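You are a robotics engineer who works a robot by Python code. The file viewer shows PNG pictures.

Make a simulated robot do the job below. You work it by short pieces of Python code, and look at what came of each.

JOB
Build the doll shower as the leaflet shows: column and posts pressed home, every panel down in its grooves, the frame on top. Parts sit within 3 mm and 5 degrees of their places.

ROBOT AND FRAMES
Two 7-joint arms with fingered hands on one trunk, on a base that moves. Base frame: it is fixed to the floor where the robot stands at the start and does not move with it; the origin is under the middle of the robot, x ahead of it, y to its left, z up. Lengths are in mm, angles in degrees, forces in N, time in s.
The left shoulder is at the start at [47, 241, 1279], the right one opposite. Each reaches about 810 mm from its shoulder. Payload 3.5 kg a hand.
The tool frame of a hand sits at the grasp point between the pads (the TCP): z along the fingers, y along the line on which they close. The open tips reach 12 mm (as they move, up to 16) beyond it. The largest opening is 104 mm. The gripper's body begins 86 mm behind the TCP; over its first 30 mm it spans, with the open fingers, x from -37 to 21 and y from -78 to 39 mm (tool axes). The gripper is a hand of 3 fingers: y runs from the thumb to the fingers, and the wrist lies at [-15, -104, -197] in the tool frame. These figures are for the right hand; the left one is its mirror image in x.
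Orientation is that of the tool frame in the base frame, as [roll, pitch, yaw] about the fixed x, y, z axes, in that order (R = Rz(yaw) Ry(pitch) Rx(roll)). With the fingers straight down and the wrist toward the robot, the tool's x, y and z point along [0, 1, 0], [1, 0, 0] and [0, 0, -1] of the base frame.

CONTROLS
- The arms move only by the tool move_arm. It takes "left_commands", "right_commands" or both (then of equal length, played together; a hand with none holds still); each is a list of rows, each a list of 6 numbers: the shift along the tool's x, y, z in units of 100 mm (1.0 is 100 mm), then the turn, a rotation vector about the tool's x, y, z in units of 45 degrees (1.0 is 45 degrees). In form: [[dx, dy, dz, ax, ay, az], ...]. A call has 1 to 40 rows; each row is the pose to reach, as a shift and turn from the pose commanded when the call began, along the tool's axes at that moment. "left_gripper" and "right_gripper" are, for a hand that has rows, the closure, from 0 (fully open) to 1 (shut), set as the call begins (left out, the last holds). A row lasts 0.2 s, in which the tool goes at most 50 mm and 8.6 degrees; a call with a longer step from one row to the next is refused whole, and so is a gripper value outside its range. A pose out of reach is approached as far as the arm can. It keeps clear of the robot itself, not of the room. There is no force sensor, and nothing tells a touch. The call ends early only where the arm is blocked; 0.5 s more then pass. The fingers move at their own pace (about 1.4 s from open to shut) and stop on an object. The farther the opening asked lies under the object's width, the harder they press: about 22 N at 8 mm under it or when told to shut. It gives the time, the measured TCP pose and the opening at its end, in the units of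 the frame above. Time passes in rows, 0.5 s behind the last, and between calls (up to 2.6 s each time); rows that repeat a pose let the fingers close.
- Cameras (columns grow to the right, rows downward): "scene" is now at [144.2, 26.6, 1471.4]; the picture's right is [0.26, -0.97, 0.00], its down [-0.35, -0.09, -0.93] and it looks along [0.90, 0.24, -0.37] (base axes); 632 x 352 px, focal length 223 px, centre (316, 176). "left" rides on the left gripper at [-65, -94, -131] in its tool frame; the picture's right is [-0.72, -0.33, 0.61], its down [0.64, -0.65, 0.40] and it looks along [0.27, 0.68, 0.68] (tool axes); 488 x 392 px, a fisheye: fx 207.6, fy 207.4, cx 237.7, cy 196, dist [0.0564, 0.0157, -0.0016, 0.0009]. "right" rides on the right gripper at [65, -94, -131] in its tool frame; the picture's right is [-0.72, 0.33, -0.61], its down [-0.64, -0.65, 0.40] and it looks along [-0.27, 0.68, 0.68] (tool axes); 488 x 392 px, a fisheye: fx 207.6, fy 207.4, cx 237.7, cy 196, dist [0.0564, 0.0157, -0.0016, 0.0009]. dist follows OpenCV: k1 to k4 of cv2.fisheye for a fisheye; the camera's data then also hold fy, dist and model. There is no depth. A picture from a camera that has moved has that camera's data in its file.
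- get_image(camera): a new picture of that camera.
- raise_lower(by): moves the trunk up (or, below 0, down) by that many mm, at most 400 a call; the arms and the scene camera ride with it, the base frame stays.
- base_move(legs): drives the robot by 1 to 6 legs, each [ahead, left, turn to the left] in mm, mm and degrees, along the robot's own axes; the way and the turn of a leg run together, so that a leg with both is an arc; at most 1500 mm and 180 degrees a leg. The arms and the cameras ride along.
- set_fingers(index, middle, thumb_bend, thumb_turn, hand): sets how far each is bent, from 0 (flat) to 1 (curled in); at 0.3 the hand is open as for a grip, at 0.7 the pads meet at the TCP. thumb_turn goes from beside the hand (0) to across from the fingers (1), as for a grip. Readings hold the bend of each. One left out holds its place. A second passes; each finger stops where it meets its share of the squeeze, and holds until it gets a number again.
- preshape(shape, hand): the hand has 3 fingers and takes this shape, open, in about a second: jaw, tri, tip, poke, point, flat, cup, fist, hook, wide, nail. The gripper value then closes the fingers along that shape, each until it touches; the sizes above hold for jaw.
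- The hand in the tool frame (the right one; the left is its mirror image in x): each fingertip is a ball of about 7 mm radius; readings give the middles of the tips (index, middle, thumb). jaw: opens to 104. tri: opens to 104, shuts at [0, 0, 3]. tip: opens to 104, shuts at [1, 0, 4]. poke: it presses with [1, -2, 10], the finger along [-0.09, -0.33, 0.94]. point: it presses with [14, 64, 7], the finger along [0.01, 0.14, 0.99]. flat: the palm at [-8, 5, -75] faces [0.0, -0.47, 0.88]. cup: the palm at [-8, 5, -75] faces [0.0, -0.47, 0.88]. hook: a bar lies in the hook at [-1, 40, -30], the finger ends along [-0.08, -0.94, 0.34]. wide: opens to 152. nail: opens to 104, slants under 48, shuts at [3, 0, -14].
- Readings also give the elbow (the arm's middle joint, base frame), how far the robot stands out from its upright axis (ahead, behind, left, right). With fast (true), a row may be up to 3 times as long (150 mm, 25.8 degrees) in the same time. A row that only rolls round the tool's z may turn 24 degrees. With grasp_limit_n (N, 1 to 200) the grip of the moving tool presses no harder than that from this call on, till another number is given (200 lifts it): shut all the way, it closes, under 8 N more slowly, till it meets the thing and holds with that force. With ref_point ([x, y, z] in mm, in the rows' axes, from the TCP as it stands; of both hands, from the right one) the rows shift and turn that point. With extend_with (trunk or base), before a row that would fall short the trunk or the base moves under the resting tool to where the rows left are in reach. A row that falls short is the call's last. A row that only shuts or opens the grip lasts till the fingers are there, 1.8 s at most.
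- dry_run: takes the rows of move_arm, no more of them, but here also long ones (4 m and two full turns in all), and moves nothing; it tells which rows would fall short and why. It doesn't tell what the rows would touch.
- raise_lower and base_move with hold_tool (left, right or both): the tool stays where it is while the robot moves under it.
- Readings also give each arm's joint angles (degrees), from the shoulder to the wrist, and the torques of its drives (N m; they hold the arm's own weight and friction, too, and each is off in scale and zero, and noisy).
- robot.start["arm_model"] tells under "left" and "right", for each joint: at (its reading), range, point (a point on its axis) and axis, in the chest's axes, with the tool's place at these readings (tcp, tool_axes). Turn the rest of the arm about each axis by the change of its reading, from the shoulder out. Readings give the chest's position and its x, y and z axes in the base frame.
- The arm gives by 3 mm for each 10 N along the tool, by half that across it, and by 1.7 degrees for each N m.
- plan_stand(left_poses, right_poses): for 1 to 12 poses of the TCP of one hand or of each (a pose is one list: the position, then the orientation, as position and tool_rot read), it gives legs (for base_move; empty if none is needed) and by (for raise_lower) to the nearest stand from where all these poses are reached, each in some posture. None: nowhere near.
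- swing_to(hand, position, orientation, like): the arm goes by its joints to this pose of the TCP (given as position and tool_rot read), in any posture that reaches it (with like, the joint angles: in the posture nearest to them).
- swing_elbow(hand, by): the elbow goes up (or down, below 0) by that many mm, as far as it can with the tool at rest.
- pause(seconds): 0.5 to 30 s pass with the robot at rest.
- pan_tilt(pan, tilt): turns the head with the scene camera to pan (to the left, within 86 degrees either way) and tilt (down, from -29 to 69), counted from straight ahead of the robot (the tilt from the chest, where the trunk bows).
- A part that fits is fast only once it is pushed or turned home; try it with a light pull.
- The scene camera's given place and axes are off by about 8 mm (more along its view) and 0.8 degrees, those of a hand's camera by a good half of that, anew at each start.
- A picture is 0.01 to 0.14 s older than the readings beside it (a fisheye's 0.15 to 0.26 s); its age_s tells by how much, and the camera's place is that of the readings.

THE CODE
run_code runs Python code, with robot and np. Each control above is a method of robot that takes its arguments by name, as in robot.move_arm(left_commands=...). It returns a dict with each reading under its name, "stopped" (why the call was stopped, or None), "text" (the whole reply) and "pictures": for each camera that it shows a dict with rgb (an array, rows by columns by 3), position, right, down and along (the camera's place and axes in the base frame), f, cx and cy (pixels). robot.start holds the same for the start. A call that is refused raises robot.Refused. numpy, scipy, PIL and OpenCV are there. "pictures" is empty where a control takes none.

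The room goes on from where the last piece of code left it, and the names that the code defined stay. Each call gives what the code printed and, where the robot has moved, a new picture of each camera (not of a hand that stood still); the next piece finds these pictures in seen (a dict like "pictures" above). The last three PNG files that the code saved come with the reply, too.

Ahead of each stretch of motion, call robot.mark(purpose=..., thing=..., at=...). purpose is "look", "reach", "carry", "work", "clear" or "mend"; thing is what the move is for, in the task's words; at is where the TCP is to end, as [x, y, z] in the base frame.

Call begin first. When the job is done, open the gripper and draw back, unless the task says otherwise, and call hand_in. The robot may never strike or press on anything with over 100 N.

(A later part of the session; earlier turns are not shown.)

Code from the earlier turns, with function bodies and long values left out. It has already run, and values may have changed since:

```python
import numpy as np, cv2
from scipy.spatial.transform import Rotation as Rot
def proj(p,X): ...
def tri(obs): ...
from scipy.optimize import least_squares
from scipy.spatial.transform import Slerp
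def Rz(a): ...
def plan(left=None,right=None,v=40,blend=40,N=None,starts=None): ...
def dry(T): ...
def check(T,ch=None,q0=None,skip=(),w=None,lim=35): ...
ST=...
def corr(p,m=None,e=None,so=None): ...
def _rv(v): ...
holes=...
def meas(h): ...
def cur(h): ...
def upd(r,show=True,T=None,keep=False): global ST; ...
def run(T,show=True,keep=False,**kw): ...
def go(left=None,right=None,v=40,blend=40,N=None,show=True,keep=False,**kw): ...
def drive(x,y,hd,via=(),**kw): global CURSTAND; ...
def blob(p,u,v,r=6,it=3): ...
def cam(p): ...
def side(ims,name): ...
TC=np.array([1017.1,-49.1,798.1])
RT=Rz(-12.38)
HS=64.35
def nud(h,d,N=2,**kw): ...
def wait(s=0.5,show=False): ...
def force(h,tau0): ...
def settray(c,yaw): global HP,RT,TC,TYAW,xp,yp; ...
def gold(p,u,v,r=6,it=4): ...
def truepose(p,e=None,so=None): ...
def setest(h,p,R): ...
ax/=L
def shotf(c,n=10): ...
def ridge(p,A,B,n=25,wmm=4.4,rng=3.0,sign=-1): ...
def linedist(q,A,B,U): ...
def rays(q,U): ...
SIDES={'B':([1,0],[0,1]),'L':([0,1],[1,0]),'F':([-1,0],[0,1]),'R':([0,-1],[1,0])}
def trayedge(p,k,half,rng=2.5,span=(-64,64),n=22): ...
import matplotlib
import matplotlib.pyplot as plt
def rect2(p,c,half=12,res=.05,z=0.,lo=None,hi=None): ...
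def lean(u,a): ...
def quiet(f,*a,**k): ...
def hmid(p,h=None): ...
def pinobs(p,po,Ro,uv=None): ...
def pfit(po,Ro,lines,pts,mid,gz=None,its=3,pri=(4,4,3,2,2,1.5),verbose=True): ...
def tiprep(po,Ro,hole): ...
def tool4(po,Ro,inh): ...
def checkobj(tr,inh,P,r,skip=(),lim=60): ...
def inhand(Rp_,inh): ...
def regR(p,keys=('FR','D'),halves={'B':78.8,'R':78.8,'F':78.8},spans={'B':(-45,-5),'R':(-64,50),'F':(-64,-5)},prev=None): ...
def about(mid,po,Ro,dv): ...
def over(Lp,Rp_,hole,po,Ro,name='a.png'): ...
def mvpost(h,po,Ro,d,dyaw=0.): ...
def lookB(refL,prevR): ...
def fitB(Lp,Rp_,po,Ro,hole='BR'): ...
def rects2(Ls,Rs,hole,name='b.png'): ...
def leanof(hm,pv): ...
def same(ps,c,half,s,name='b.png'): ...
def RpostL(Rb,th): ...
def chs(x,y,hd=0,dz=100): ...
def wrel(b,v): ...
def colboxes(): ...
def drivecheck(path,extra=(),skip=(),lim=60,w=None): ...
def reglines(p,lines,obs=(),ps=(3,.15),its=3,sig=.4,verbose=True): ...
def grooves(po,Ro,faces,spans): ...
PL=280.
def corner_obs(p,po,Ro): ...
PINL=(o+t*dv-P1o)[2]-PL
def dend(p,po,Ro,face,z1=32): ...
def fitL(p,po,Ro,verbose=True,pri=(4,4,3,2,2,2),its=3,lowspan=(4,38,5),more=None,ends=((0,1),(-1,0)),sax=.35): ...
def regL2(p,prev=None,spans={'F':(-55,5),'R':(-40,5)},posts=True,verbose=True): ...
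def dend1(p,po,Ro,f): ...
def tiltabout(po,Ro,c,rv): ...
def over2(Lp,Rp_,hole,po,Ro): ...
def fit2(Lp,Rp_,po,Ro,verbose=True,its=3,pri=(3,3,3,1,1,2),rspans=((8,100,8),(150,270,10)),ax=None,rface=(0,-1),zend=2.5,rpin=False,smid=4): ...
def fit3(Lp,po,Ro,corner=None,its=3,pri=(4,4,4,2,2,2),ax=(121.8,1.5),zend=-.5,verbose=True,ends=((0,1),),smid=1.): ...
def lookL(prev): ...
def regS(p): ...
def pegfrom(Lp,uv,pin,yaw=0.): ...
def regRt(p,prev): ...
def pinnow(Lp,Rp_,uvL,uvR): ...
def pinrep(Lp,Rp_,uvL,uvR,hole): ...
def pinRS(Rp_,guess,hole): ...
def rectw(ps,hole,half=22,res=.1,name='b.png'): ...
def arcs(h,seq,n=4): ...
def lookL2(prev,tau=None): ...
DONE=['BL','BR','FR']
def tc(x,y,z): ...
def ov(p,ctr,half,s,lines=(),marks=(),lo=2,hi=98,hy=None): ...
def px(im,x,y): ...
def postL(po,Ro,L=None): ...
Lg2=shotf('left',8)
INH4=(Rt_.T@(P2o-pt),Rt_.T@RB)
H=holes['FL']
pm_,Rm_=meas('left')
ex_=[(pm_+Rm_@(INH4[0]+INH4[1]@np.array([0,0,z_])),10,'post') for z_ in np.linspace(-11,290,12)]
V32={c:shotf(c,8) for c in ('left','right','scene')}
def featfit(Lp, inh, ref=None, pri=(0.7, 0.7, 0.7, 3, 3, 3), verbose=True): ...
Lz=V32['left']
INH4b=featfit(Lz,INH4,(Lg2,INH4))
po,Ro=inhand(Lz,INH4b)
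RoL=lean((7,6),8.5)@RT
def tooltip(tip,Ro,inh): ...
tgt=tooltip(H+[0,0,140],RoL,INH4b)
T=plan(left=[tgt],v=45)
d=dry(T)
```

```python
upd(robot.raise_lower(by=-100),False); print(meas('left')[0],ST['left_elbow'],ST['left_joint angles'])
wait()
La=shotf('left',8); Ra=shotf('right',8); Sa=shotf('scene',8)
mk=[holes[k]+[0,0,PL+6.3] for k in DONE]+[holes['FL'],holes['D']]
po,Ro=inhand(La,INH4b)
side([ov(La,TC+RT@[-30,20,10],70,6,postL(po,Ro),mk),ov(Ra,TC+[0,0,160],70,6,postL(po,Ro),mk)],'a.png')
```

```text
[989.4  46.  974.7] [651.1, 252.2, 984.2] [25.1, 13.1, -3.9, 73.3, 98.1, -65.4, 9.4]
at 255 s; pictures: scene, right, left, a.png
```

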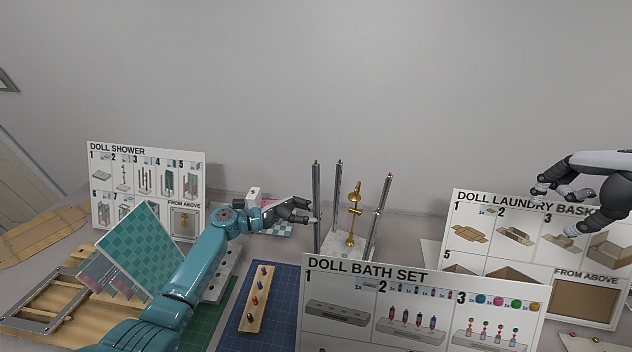

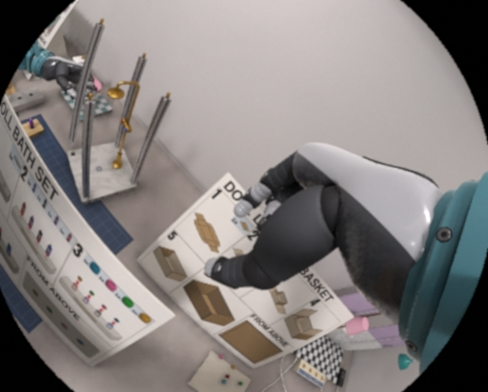

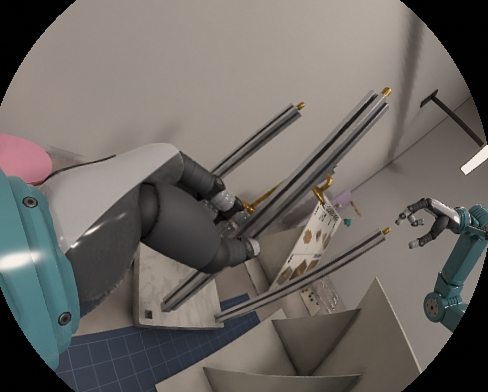

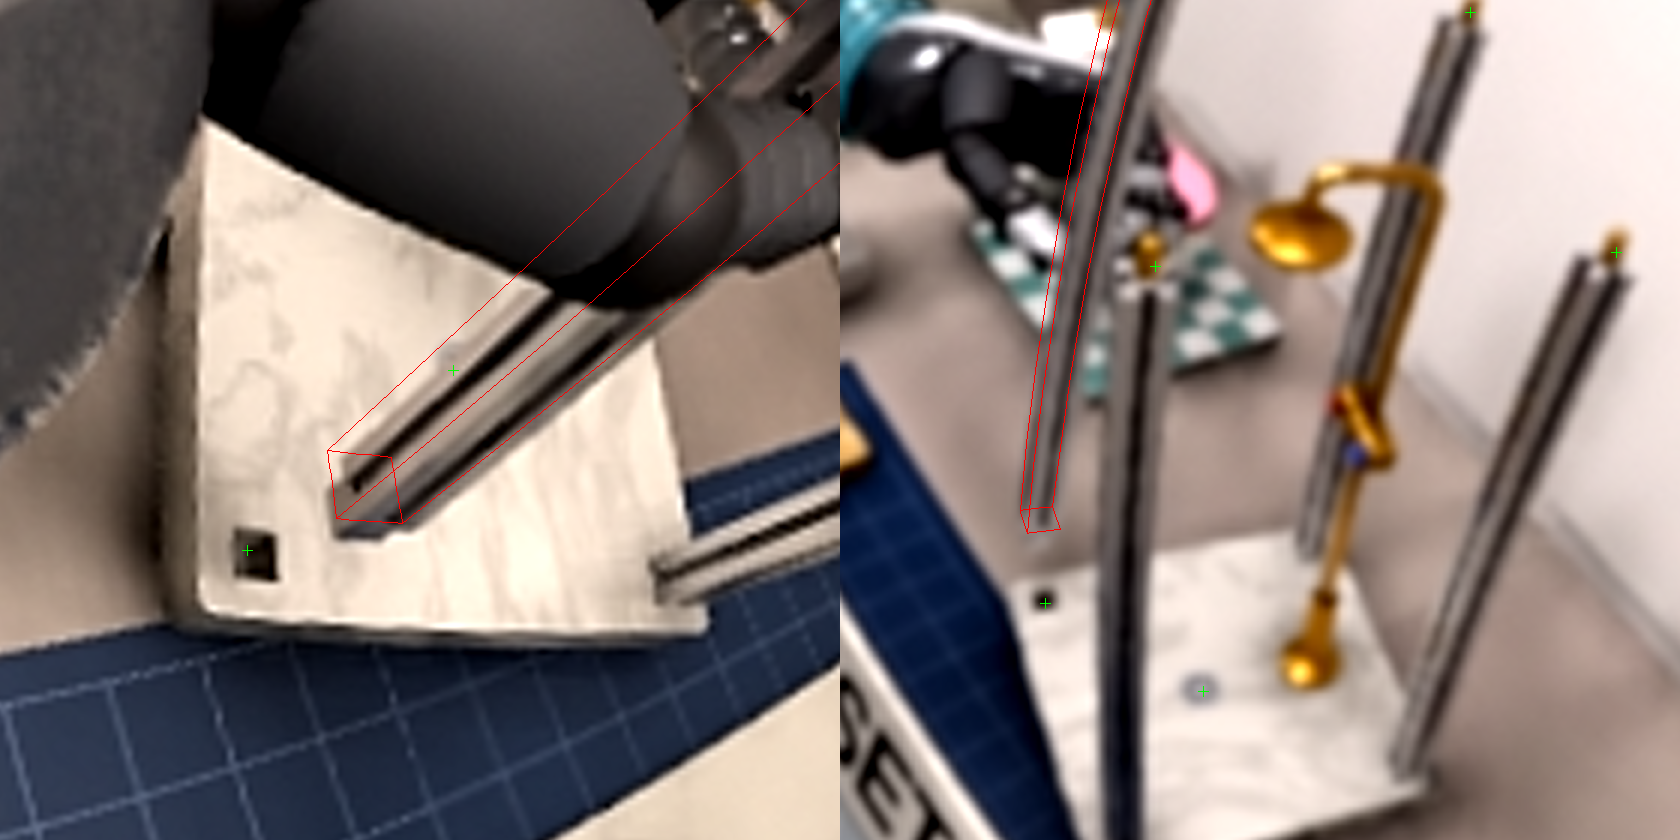

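```python
HT={'FL':(-HS,HS),'BL':(HS,HS),'BR':(HS,-HS),'FR':(-HS,-HS),'D':tuple((RT.T@(holes['D']-TC))[:2])}
def feats(p,spec,first):
    """spec: pins=[k], holes=[k], gro=[(k,face,z0,z1,n)], edges={side:span}; returns features in tray coords with rays in camera axes"""
    q0=corr(p); A0=np.stack([q0['right'],q0['down'],q0['along']],1); P_,L_=[],[]; q=cam(p); blur={'left':1,'right':1.3,'scene':1.3}[p['cam']]
    for k in spec.get('pins',()):
        X=np.array([*HT[k],PL+6.3]); dz=q['position'][2]-(TC[2]+PL); dh=np.linalg.norm((q['position']-tc(*X))[:2]); X[2]=PL+(6.3 if dz>0 else 6.3+min(1.6,-dz/dh*3))
        d=np.linalg.norm(q['position']-tc(*X)); P_.append((X,np.array(gold(p,*proj(q,tc(*X)),max(3.5,1500/d))[1:3]),.45*blur))
    for k in spec.get('holes',()):
        X=np.array([*HT[k],0.]); d=np.linalg.norm(q['position']-tc(*X)); P_.append((X,np.array(blob(p,*proj(q,tc(*X)),max(4,1900/d))[1:3]),spec.get('sh',.35)*blur))
    for k,f,a,b,n in spec.get('gro',()):
        A,B=np.array([HT[k][0]+7*f[0],HT[k][1]+7*f[1],a]),np.array([HT[k][0]+7*f[0],HT[k][1]+7*f[1],b]); U=ridge(p,tc(*A),tc(*B),n,rng=4 if first else 2)
        if len(U)>2: L_.append((A,B,rays(q0,U)@A0,.6*blur))
    for k,sp in spec.get('edges',{}).items():
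        Y=trayedge(p,k,78.8,rng=4 if first else 2,span=sp); nn,tt=[np.array(a+[0.]) for a in SIDES[k]]
        if len(Y)>3: L_.append((nn*78.8-tt*60,nn*78.8+tt*60,rays(q0,Y)@A0,.3*blur))
    return P_,L_
def regJ(ps,tray=False,its=3,pe=(2.5,.15),verbose=True):
    for p,s in ps: p.setdefault('E',np.zeros(6))
    for it in range(its):
        F_=[feats(p,s,it==0) for p,s in ps]; yaw0=np.degrees(np.arctan2(RT[1,0],RT[0,0])); C0=TC.copy()
        def res(x,split=False):
            C=C0+[x[0],x[1],0] if tray else C0; R_=Rz(yaw0+(x[2] if tray else 0)); out=[]; w=lambda X:C+R_@X
            for i,((p,s),(P_,L_)) in enumerate(zip(ps,F_)):
                e=x[3+6*i:9+6*i]; q=corr(p,None,e); A=np.stack([q['right'],q['down'],q['along']],1)
                o=[(proj(q,w(X))-uv)/sg for X,uv,sg in P_]+[linedist(q,w(a),w(b),d@A.T)/(sg*np.sqrt(len(d)/4)) for a,b,d,sg in L_]
                if split: print(p['cam'],'E',np.round(e,2).tolist(),'pts',[np.round(proj(q,w(X))-uv,1).tolist() for X,uv,sg in P_],'lines',[(len(d),round(float(np.median(linedist(q,w(a),w(b),d@A.T))),1)) for a,b,d,sg in L_])
                out+=o+[e/np.array([pe[0]]*3+[pe[1]]*3)]
            return np.concatenate(out+[x[:3]/[4,4,2]])
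        s=least_squares(res,np.concatenate([[0,0,0]]+[p['E'] for p,_ in ps]),loss='soft_l1',f_scale=1.5)
        if verbose and it==its-1: res(s.x,True)
        for i,(p,_) in enumerate(ps): p['E']=s.x[3+6*i:9+6*i].copy()
        if tray: settray(C0+[s.x[0],s.x[1],0],yaw0+s.x[2])
    if tray: colboxes(); print('tray',TC,np.degrees(np.arctan2(RT[1,0],RT[0,0])).round(2))
spL=dict(pins=['BL','FR'],holes=['FL'],gro=[('BL',(-1,0),170,270,10),('BL',(0,1),170,270,10),('FR',(0,1),10,130,10),('FR',(0,1),140,270,10)],edges={'F':(-55,64),'L':(-64,10)})
spR=dict(pins=['BL','BR','FR'],holes=['FL','D'],edges={'F':(-35,64),'R':(-45,45)})
spS=dict(pins=['BL','BR','FR'])
print(TC,np.degrees(np.arctan2(RT[1,0],RT[0,0])),SIDES)
regJ([(La,spL),(Ra,spR),(Sa,spS)],tray=True); H=holes['FL']
po,Ro=inhand(La,INH4b); print('tip',RT.T@(po-Ro[:,2]*11-H))
def pegL(po,Ro): c=[(4.5,4.5),(-4.5,4.5),(-4.5,-4.5),(4.5,-4.5)]; return [([po+Ro@[x,y,-11] for x,y in c+c[:1]],'cyan')]
def holeL(H): return [([H+RT@[x*5.2,y*5.2,0] for x,y in ((1,1),(-1,1),(-1,-1),(1,-1),(1,1))],'yellow')]
side([ov(La,H+[0,0,25],26,16,postL(po,Ro)+pegL(po,Ro)+holeL(H)),ov(Ra,H+[0,0,25],26,16,postL(po,Ro)+pegL(po,Ro)+holeL(H))],'a.png')
```

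```text
[1019.3  -44.9  798.1] -13.127374577959278 {'B': ([1, 0], [0, 1]), 'L': ([0, 1], [1, 0]), 'F': ([-1, 0], [0, 1]), 'R': ([0, -1], [1, 0])}
left E [-3.17, 1.3, 1.81, -0.03, -0.03, -0.01] pts [[-0.1, 0.0], [-0.3, -0.0], [0.9, -0.3]] lines [(10, 0.1), (10, -0.0), (10, -0.1), (10, -0.1), (22, 0.0), (22, 0.1)]
right E [-1.0, 1.57, 2.06, 0.03, 0.02, -0.02] pts [[-0.0, -0.3], [0.2, 0.1], [-0.2, 0.5], [-0.3, 0.5], [-0.1, 0.0]] lines [(22, -0.1), (22, 0.1)]
scene E [-0.94, 1.09, -0.09, -0.03, -0.02, 0.02] pts [[-0.1, -0.2], [0.1, 0.2], [-0.1, 0.1]] lines []
tray [1018.2  -45.1  798.1] -13.61
tip [-0.2  2.6 36.7]
at 255 s; pictures: a.png
```

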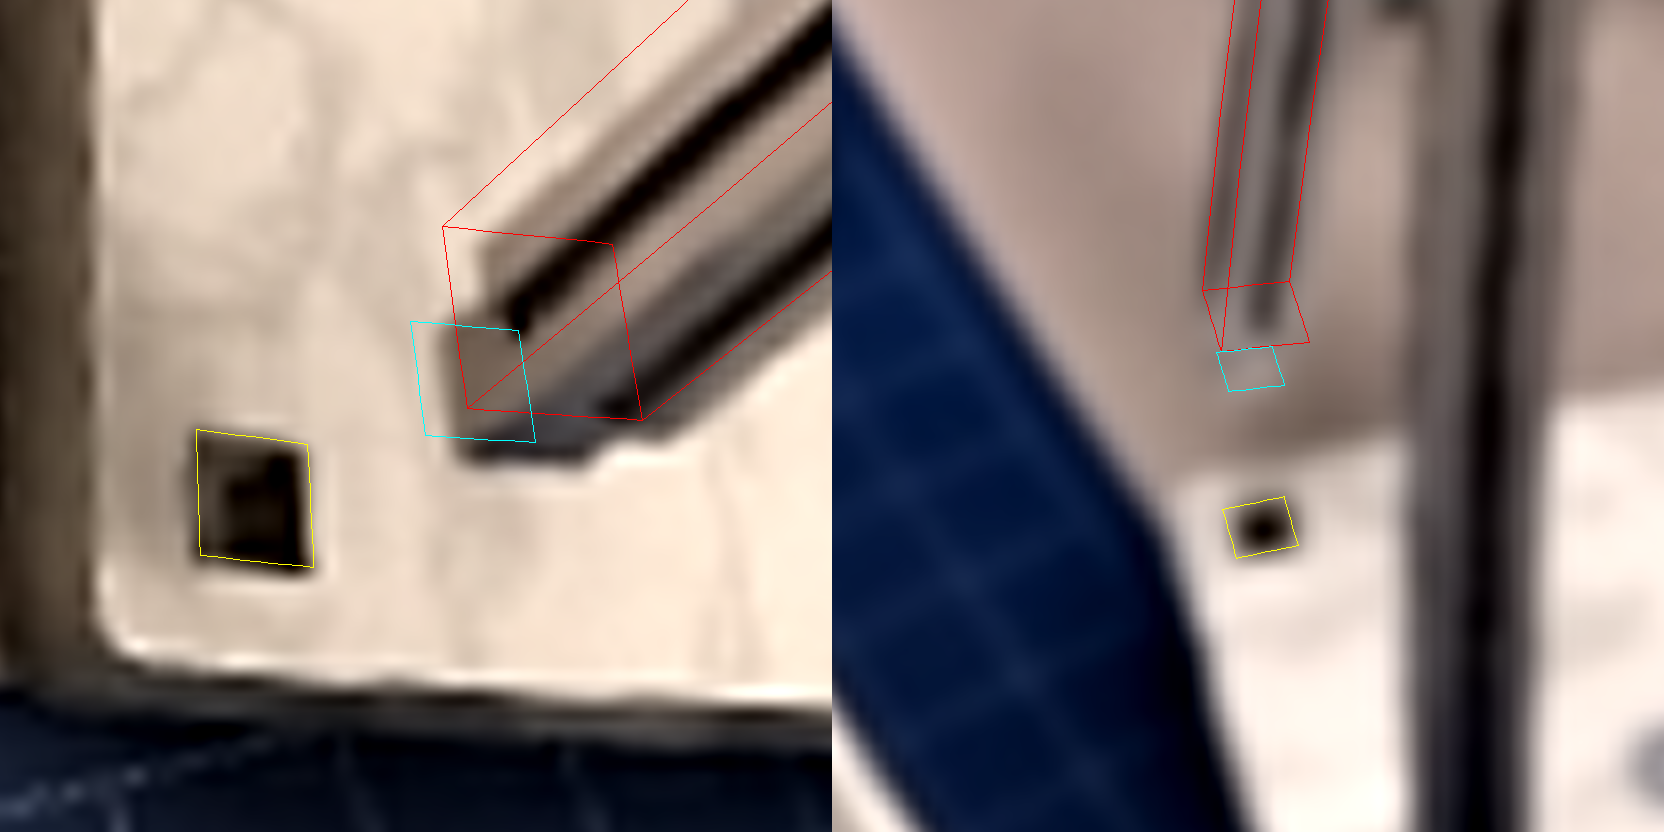

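```python
def fitP(po,Ro,pts,gro,pins,pri=(4,4,4,3,3,3),its=3):
    x=np.zeros(6); mk=lambda x:(po+RT@x[:3],Ro@_rv(np.radians(x[3:])))
    for it in range(its):
        p_,R_=mk(x); Ls=[]; Ps=list(pts)
        for p,f,a,b,n in gro:
            A,B=np.array([7*f[0],7*f[1],a]),np.array([7*f[0],7*f[1],b]); U=ridge(p,p_+R_@A,p_+R_@B,n,rng=3.5 if it==0 else 2)
            if len(U)>2: Ls.append((cam(p),A,B,rays(cam(p),U),.5 if p['cam']=='left' else .6))
        for p,h in pins:
            X=np.array([0,0,PL+h]); Ps.append((p,X,np.array(gold(p,*proj(cam(p),p_+R_@X),{'left':7,'right':5,'scene':4}[p['cam']])[1:3]),.6))
        def res(x,show=False):
            p_,R_=mk(x); o=[(proj(cam(p),p_+R_@np.array(X,float))-uv)/sg for p,X,uv,sg in Ps]; l=[linedist(q,p_+R_@A,p_+R_@B,d) for q,A,B,d,sg in Ls]
            if show: print('pts',[np.round(a*P[3],1).tolist() for a,P in zip(o,Ps)],'lines',[round(float(np.median(a)),1) for a in l])
            return np.concatenate(o+[a/(L[4]*np.sqrt(len(a)/4)) for a,L in zip(l,Ls)]+[x/np.array(pri)])
        x=least_squares(res,x,loss='soft_l1',f_scale=1.5).x
    res(x,True); print('x',np.round(x,2).tolist()); return mk(x)
im=ov(La,H+[0,0,25],26,16)
pts=[(La,X,np.array(px(im,*uv)),.4) for X,uv in (((4.5,4.5,-11),(441,324)),((-4.5,4.5,-11),(460,462)),((-4.5,-4.5,-11),(588,466)),((7,7,0),(480,254)),((-7,-7,0),(668,441)))]
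poA,RoA=fitP(po,Ro,pts,[(La,(0,1),8,50,8),(La,(-1,0),8,50,8),(La,(0,1),150,270,10),(La,(-1,0),150,270,10),(Ra,(0,-1),8,90,8),(Ra,(0,-1),160,270,10)],[(La,7.6),(Ra,6.3),(Sa,6.3)])
def rep(po,Ro,H): print('tip',RT.T@(po-Ro[:,2]*11-H),'lean/yaw',np.degrees(Rot.from_matrix(RT.T@Ro).as_rotvec()))
rep(poA,RoA,H)
side([ov(La,H+[0,0,25],26,16,postL(poA,RoA)+pegL(poA,RoA)+holeL(H)),ov(Ra,H+[0,0,25],26,16,postL(poA,RoA)+pegL(poA,RoA)+holeL(H))],'a.png')
pt,Rt_=truepose(La); INH4c=(Rt_.T@(poA-pt),Rt_.T@RoA); print(INH4c[0],INH4c[0]+INH4c[1]@[0,0,126])
```

```text
pts [[0.1, 1.2], [0.1, -0.3], [-1.1, -0.1], [-0.2, -0.5], [0.8, -0.2], [-0.7, 0.5], [0.1, -0.8], [-0.3, -0.3]] lines [-0.2, 0.1, 0.2, -0.2, 0.3, 0.1]
x [-2.02, -1.11, 2.7, 0.55, 1.35, 0.28]
tip [-2.5  1.6 39.4] lean/yaw [-4.9  8.   0.8]
[123.1  -4.7  15.6] [-2.3 -0.2  4.3]
at 255 s; pictures: a.png
```

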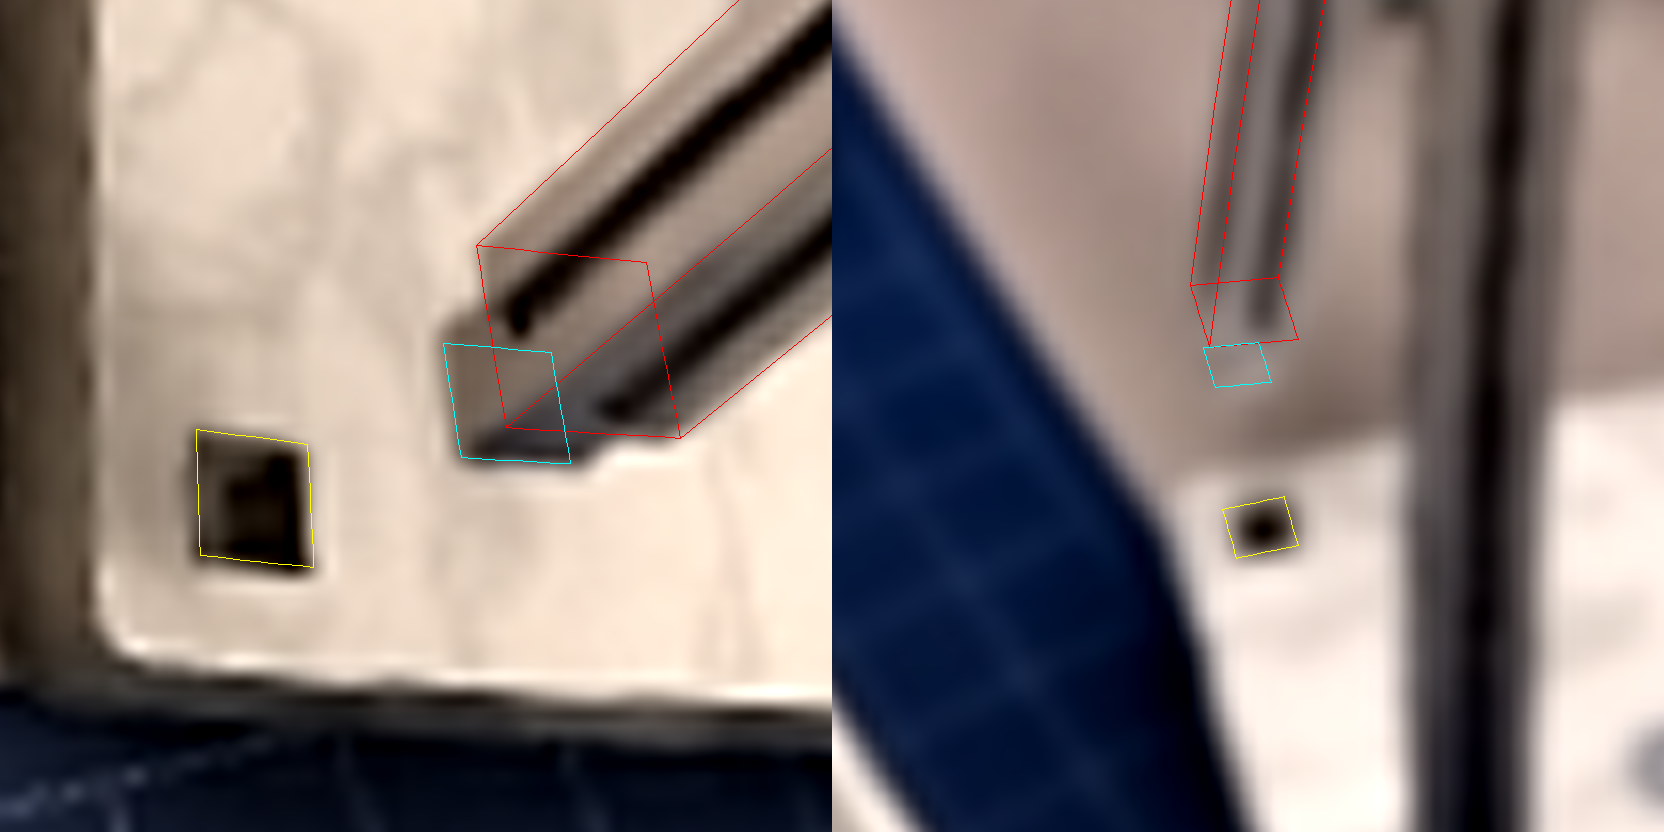

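```python
setest('left',*truepose(La))
ezA=RoA[:,2]; tipA=poA-ezA*11
tipT=H+RT@[-0.5,-0.5,0]+ezA*6.5
p,R=cur('left'); print(p,pt)
robot.mark(purpose='carry',thing='post 4',at=list(map(float,p+tipT-tipA)))
go(left=[(p+tipT-tipA,R)],N=4,keep=True,show=False); wait()
def lookFL(prevL,prevR,tau=None,verbose=False):
    Lp,Rp_=shotf('left',8),shotf('right',8); Lp['E']=prevL['E'].copy(); Rp_['E']=prevR['E'].copy()
    regJ([(Lp,spL)],verbose=verbose)
    po,Ro=inhand(Lp,INH4c); b=gold(Rp_,*proj(cam(Rp_),po+Ro@[0,0,PL+6.3]),5)
    print('pinL',np.round(gold(Lp,387,92,8)[1:3],1),'pinR',np.round(b[1:3],2),'hand',RT.T@(truepose(Lp)[0]-H),'F',force('left',tau) if tau is not None else None); rep(po,Ro,H); return Lp,Rp_
spL=dict(pins=['BL','FR'],gro=[('BL',(-1,0),170,270,10),('BL',(0,1),170,270,10),('FR',(0,1),10,130,10),('FR',(0,1),140,270,10)],edges={'F':(-55,64),'L':(-64,0)})
Lb,Rb_=lookFL(La,Ra,verbose=True); tauL=np.array(ST['left_joint torques'])
po,Ro=inhand(Lb,INH4c)
side([ov(Lb,H+[0,0,8],22,18,postL(po,Ro)+pegL(po,Ro)+holeL(H)),ov(Rb_,H+[0,0,8],22,18,postL(po,Ro)+pegL(po,Ro)+holeL(H))],'a.png'); rects2([La,Lb],[Ra,Rb_],'FL')
```

```text
[990.7  45.9 970.4] [990.7  45.9 970.4]
left E [-2.37, 2.55, 2.23, 0.04, -0.02, -0.02] pts [[-0.0, -0.1], [-0.4, 0.3]] lines [(10, 0.2), (10, 0.1), (10, -0.1), (10, -0.2), (22, -0.1), (20, 0.0)]
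pinL [386.   91.1] pinR [98.9 38.3] hand [ 19.8  14.6 138.6] F None
tip [ 1.2 -1.5  5.8] lean/yaw [-4.9  7.9  0.9]
at 256 s; pictures: scene, left, a.png, b.png
```

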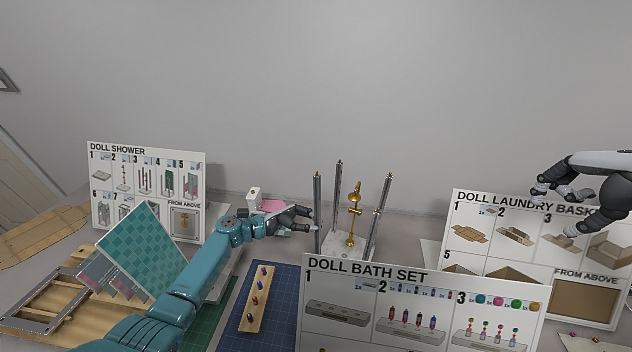

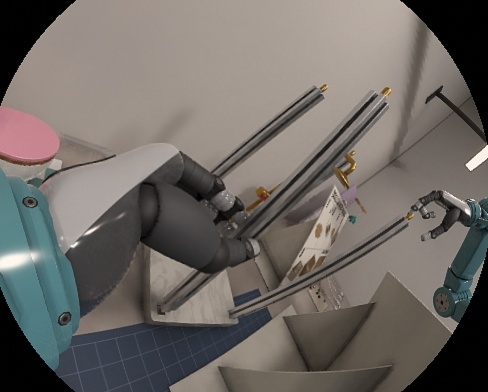

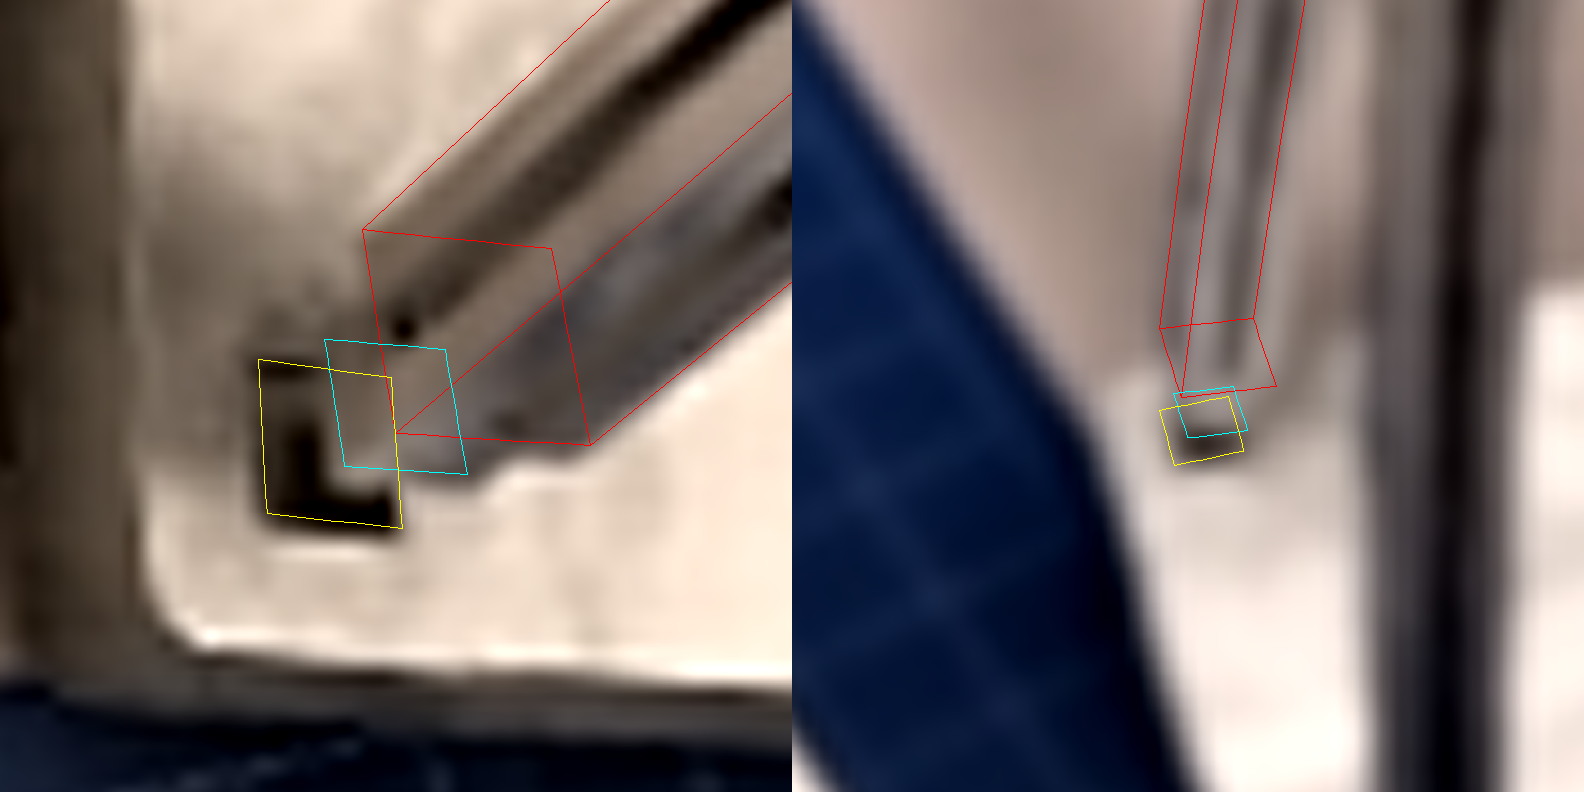

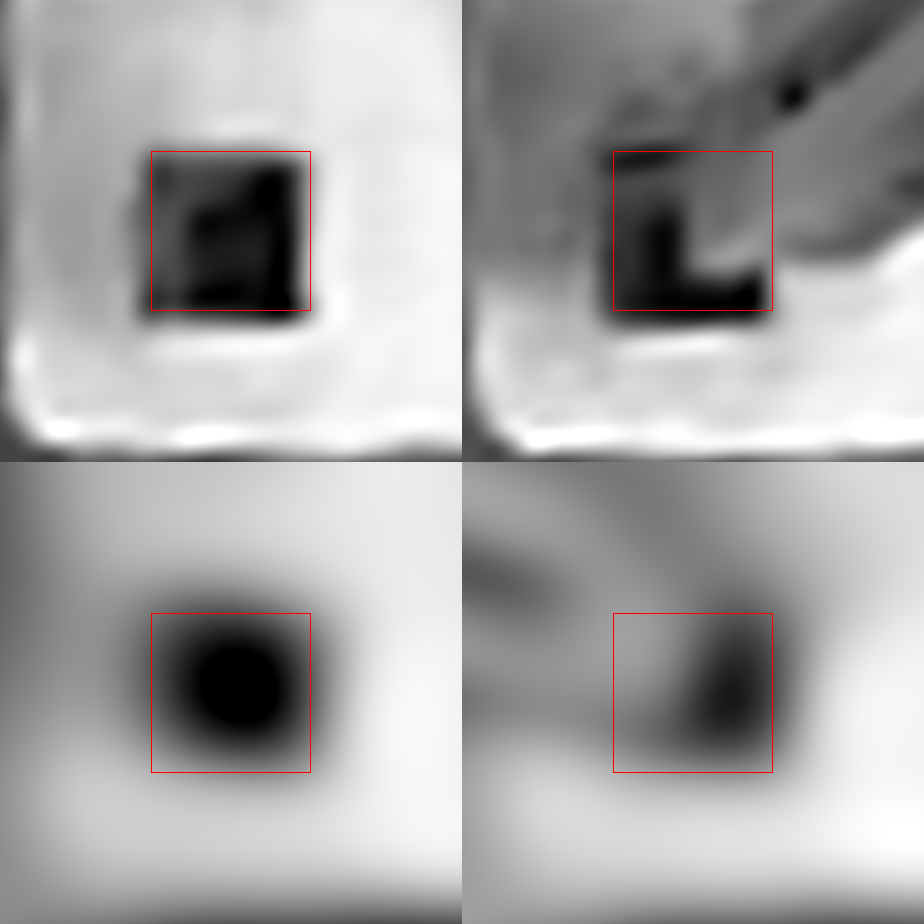

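```python
for p in (Lb,Rb_):
    d=RT.T@(cam(p)['position']-H); print(p['cam'],d,d[:2]/d[2])
def prof(p,axis,rng,half=15,res=.1):
    G,g=rect2(p,H,half,res); n=G.shape[0]; c=lambda v:int(round(n/2-v/res))
    if axis=='y': a,b=sorted((c(rng[0]),c(rng[1]))); v=G[a:b].mean(0)
    else: a,b=sorted((c(rng[0]),c(rng[1]))); v=G[:,a:b].mean(1)
    return (n/2-np.arange(n)-.5)*res,v
import matplotlib; matplotlib.use('Agg'); import matplotlib.pyplot as plt
fig,ax=plt.subplots(2,2,figsize=(14,9))
for i,(pa,pb) in enumerate(((La,Lb),(Ra,Rb_))):
    for p in (pa,pb):
        ax[i,0].plot(*prof(p,'y',(-2,1) if i==0 else (0,3))); ax[i,1].plot(*prof(p,'x',(-3.5,-1) if i==0 else (1.5,4)))
    for j in (0,1): ax[i,j].grid(); ax[i,j].set_xticks(np.arange(-14,15,2)); ax[i,j].set_title(pa['cam']+' '+'yx'[j])
fig.savefig('a.png')
```

```text
left [-71.2 141.8 215.3] [-0.3  0.7]
right [ -70.4 -379.1  489.9] [-0.1 -0.8]
Traceback (most recent call last):
  File "code221", line 8, in <module>
    import matplotlib; matplotlib.use('Agg'); import matplotlib.pyplot as plt
    ^^^^^^^^^^^^^^^^^
ModuleNotFoundError: No module named 'matplotlib'
at 256 s; pictures: none, as the robot has not moved
```

```python
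xs=np.arange(9,-9.1,-1.0)
print('     ',' '.join('%4.0f'%x for x in xs))
for nm,(pa,pb),ry,rx in (('L',(La,Lb),(-2,1),(-3.5,-1)),('R',(Ra,Rb_),(0,3),(1.5,4))):
    for ax_,rg in (('y',ry),('x',rx)):
        for p in (pa,pb):
            t,v=prof(p,ax_,rg); print(nm,ax_,' ',' '.join('%4.0f'%np.interp(-x,-t,v) for x in xs))
```

```text
9    8    7    6    5    4    3    2    1    0   -1   -2   -3   -4   -5   -6   -7   -8   -9
L y    106  107   99   84   71   68   56   41   38   40   41   40   32   48  104  140  146  143  140
L y     85   82   84   70   55   53   44   35   45   75   88   91   95   97   96   93   89   87   84
L x    134  134  138  127   93   51   33   31   33   36   39   38   34   31   32   79  142  146  139
L x     74   72   73   75   76   78   80   81   82   87   98   99   68   37   30   72  134  137  132
R y    135  132  127  118  108   97   86   76   68   63   63   67   77   92  109  126  143  157  167
R y    125  126  127  128  128  127  125  120  112  102   91   83   81   85   95  108  122  137  148
R x    152  145  135  122  110   99   90   84   82   83   87   96  108  123  137  149  157  161  162
R x    119  121  123  125  127  128  127  125  122  118  112  109  110  117  128  138  146  151  153
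at 256 s; pictures: none, as the robot has not moved
```

```python
def gaps(ps,ry=(-2,1),rx=(-3.5,-1)):
    print('     ',' '.join('%4.0f'%x for x in xs))
    for p in ps:
        for ax_,rg in (('y',ry),('x',rx)):
            t,v=prof(p,ax_,rg); print(p['cam'][0],ax_,' ',' '.join('%4.0f'%np.interp(-x,-t,v) for x in xs))
nud('left',[-0.4,0.9,-4.3],N=2,show=False); wait()
Lc,Rc_2=lookFL(Lb,Rb_,tauL); rects2([Lb,Lc],[Rb_,Rc_2],'FL'); gaps([Lc],(-3,0),(-2,1)); gaps([Rc_2],(0,3),(1.5,4))
```

```text
pinL [386.   91.1] pinR [98.2 40.4] hand [ 19.2  15.  136.6] F [-0.7  1.2  0.2]
tip [ 0.7 -1.1  3.7] lean/yaw [-4.9  7.9  0.8]
         9    8    7    6    5    4    3    2    1    0   -1   -2   -3   -4   -5   -6   -7   -8   -9
l y     93   89   85   77   72   79   87   90   93   97  100  100   98   95   91   86   81   81   87
l x     77   69   61   62   72   83   91   92   93   95   99   98   98   89   57   67  117  139  129
         9    8    7    6    5    4    3    2    1    0   -1   -2   -3   -4   -5   -6   -7   -8   -9
r y    113  112  111  110  109  108  106  104  100   96   92   89   89   92   98  108  119  131  141
r x    118  114  110  106  104  103  104  105  106  106  105  104  106  112  119  127  133  138  140
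at 258 s; pictures: scene, left, b.png
```

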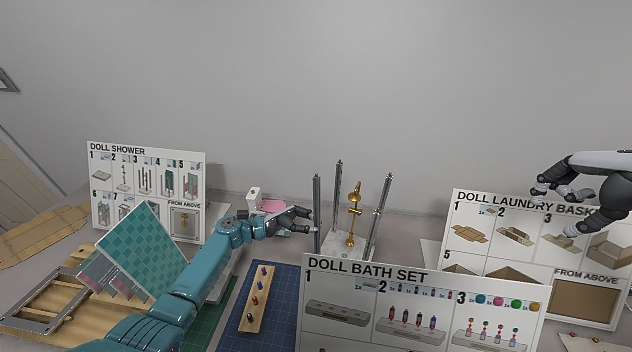

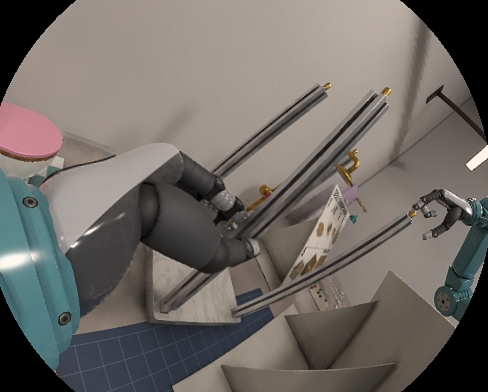

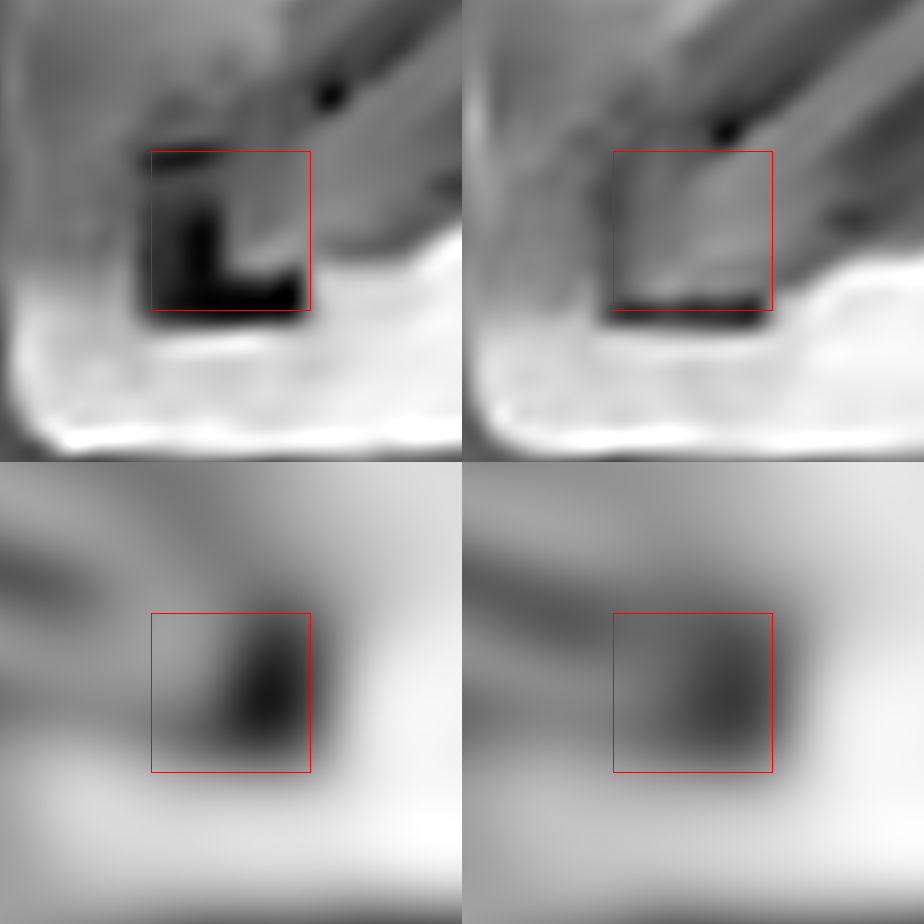

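```python
ims=[ov(p,(165,305),20,14,holeL(H)+pegL(*inhand(p,INH4c))) for p in (La,Lb,Lc)]; side(ims,'a.png')
for p in (La,Lb,Lc): print(p['tools']['left'][0],truepose(p)[0],np.round(p['E'],2).tolist(),proj(cam(p),H),cam(p)['position'])
regJ([(Lc,spL)])
print(RT.T@(truepose(Lc)[0]-H))
```

```text
[989.7  45.9 974.2] [990.7  45.9 970.4] [-3.17, 1.3, 1.81, -0.03, -0.03, -0.01] [148.5 313.7] [ 932.9  189.8 1046.4]
[993.3  43.1 940.7] [993.4  42.  936.7] [-2.37, 2.55, 2.23, 0.04, -0.02, -0.02] [160.9 309.2] [ 934.9  187.1 1013.4]
[993.4  44.6 937.2] [993.   42.6 934.7] [-0.67, 2.4, 2.18, 0.05, 0.02, 0.02] [163.8 307.8] [ 934.6  188.1 1008.8]
left E [-0.68, 2.4, 2.18, 0.05, 0.02, 0.02] pts [[-0.1, 0.0], [-0.1, 0.3]] lines [(10, 0.1), (10, 0.0), (10, -0.1), (10, -0.2), (22, -0.0), (20, 0.1)]
[ 19.2  15.  136.6]
at 258 s; pictures: a.png
```

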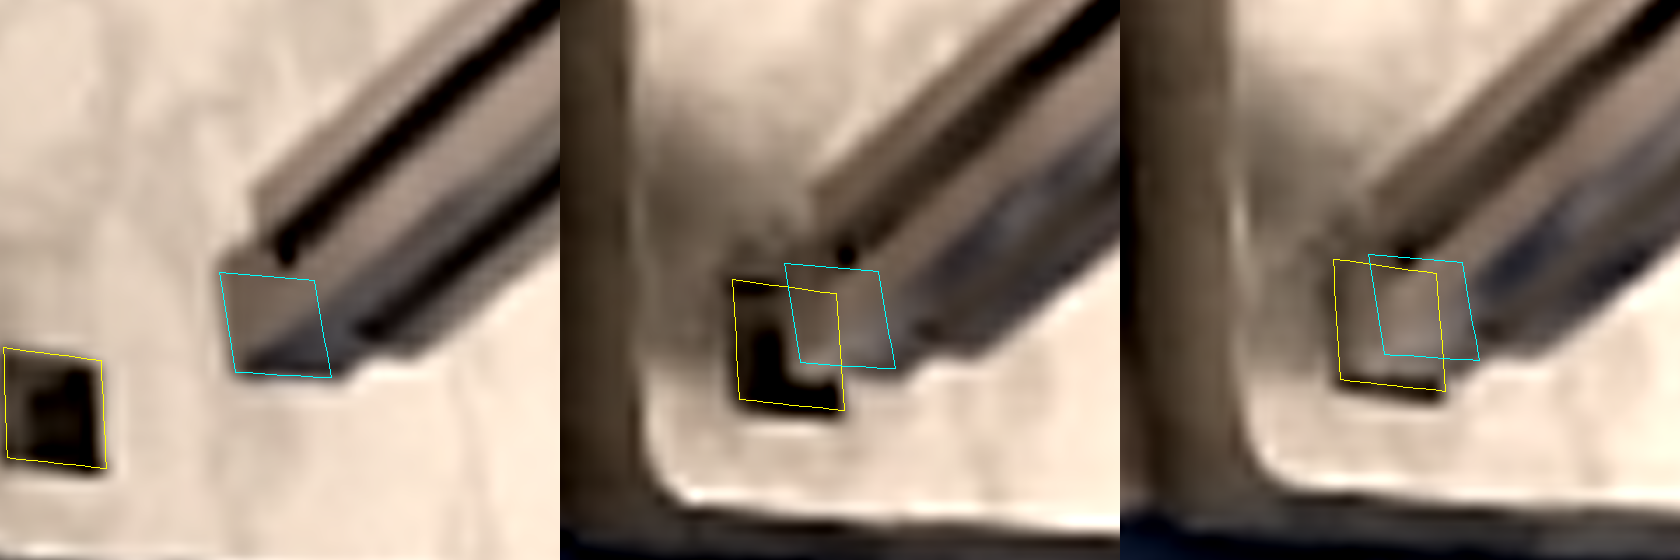

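```python
def cframe(q): return q['position'],np.stack([q['right'],q['down'],q['along']],1)
def _mean_mount(ps):
    P_,R_=[],[]
    for p in ps:
        c,A=cframe(corr(p)); pt,Rt_=p['tools'][p['cam']]; P_.append(A.T@(pt-c)); R_.append(A.T@Rt_)
    print(len(ps),'sd',np.std(P_,0).round(2),np.degrees((Rot.from_matrix(R_)*Rot.from_matrix(R_).mean().inv()).as_rotvec()).std(0).round(2)); return np.mean(P_,0),Rot.from_matrix(R_).mean().as_matrix()
allp=[v for v in list(globals().values()) if isinstance(v,dict) and 'cam' in v and 'tools' in v]+[w_ for v in list(globals().values()) if isinstance(v,dict) for w_ in v.values() if isinstance(w_,dict) and 'cam' in w_ and 'tools' in w_]
allp=list({tuple(np.round(p['position'],2)):p for p in allp}.values())
CT={h:_mean_mount([p for p in allp if p['cam']==h]) for h in ('left','right')}; print(CT['left'][0],CT['right'][0])
truepose_old=truepose
def truepose(p):
    c,A=cframe(cam(p)); return c+A@CT[p['cam']][0],A@CT[p['cam']][1]
pt,Rt_=truepose(La); INH4c=(Rt_.T@(poA-pt),Rt_.T@RoA); print(INH4c[0])
for p in (La,Lb,Lc): rep(*inhand(p,INH4c),H)
nud('left',[-0.8,-0.6,-5],N=3,show=False); wait()
Ld,Rd=lookFL(Lc,Rc_2,tauL); rects2([Lc,Ld],[Rc_2,Rd],'FL'); side([ov(p,(165,305),20,14) for p in (Lb,Lc,Ld)],'a.png')
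```

```text
75 sd [0.8 0.9 0.9] [0.1 0.1 0.1]
79 sd [0.8 0.8 0.8] [0.1 0.1 0.1]
[  2.2  33.1 169.6] [ -4.7  30.6 168.6]
[124.7  -4.6  14.3]
tip [-2.5  1.6 39.4] lean/yaw [-4.9  8.   0.8]
tip [ 0.1 -0.5  6.4] lean/yaw [-4.9  8.   0.9]
tip [-0.5  0.5  1.7] lean/yaw [-4.9  8.   0.9]
pinL [386.6  91.3] pinR [96.6 42.3] hand [ 17.5  15.3 132.1] F [0.5 0.2 0. ]
tip [-1.4  0.3 -2.4] lean/yaw [-4.9  8.   0.9]
at 259 s; pictures: scene, left, b.png, a.png
```

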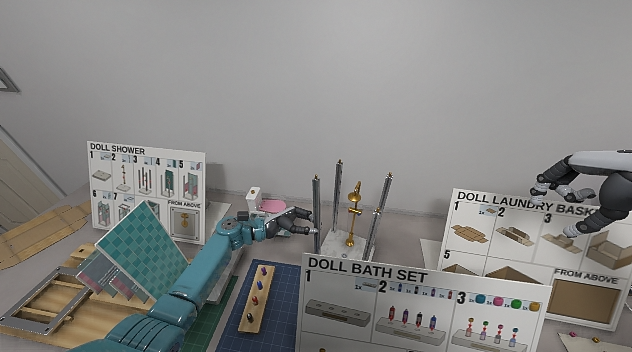

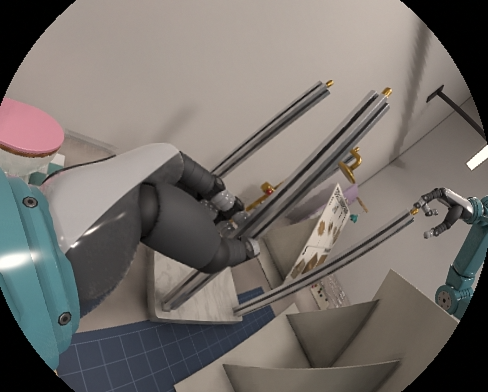

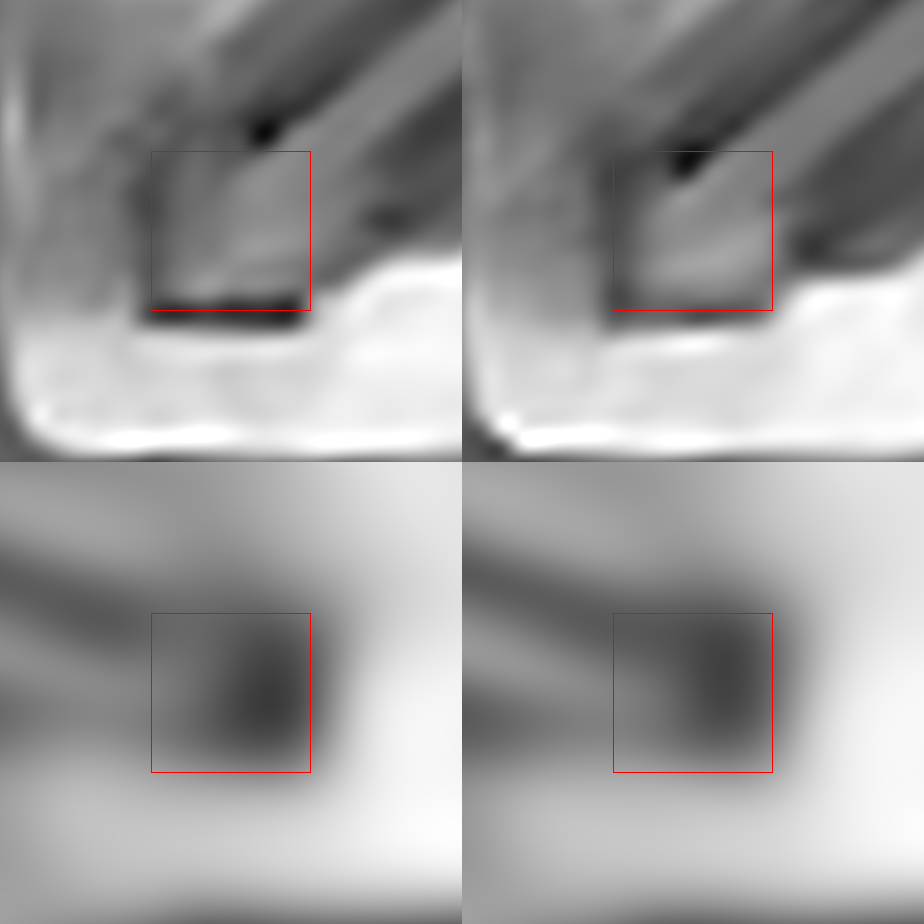

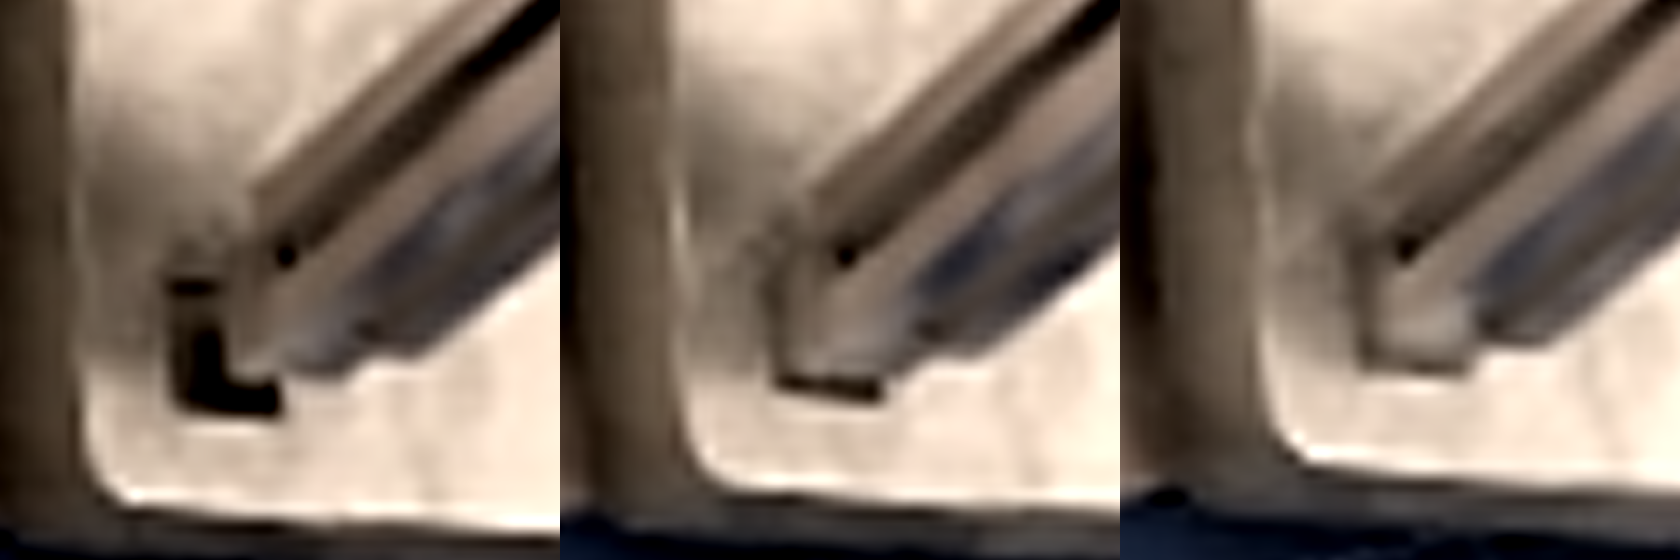

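```python
po,Ro=inhand(Ld,INH4c); setest('left',*truepose(Ld)); tip0=po-Ro[:,2]*11
Rhalf=Slerp([0,1],Rot.from_matrix([Ro,RT]))(0.5).as_matrix()
W_=arcs('left',[(tip0,Ro),(H+RT@[-0.2,0,-6.5],Rhalf),(H+RT@[0,0,-10.5],RT)])
T=plan(left=W_,N=7,blend=1); check(T,lim=40,w={'left':10})
robot.mark(purpose='carry',thing='post 4 into the front-left hole',at=list(map(float,W_[-1][0])))
run(T,show=False,keep=True); wait()
Le,Re_=lookFL(Ld,Rd,tauL); tauU=np.array(ST['left_joint torques']); pU=cur('left')[0].copy()
def pinRS2(Rp_,k):
    S_=shotf('scene',10); S_['E']=Sa['E'].copy(); regJ([(S_,dict(pins=['BL','BR','FR'])),(Rp_,dict(pins=['BL','BR','FR'],edges={'F':(-35,40),'R':(-45,45)}))],verbose=False)
    g=holes[k]+[0,0,PL+7]; b=gold(Rp_,*proj(cam(Rp_),g),5); c=gold(S_,*proj(cam(S_),g),4)
    X,r=tri([(cam(Rp_),*b[1:3]),(cam(S_),*c[1:3])]); print('pinRS',RT.T@(X-holes[k]),r); return X
pinRS2(Re_,'FL'); side([ov(p,(165,305),20,14) for p in (Ld,Le)],'a.png')
```

```text
left rows 7 ikerr 0.0 limit margin (35, 2) q [23.0, 12.0, -5.0, 67.0, 102.0, -65.0, -10.0] elbow [639.  245.3 979.4] {'bottles': (39, 'wrist', 6)}
pinL [385.   89.7] pinR [77.  49.1] hand [ -0.1   3.5 126.5] F [-1.1 -0.3 -3.7]
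tip [  0.5   0.2 -10.1] lean/yaw [ 0.  -0.3 -0.2]
pinRS [ -0.5  -0.5 288.1] [0.3, 0.3]
at 261 s; pictures: scene, left, a.png
```

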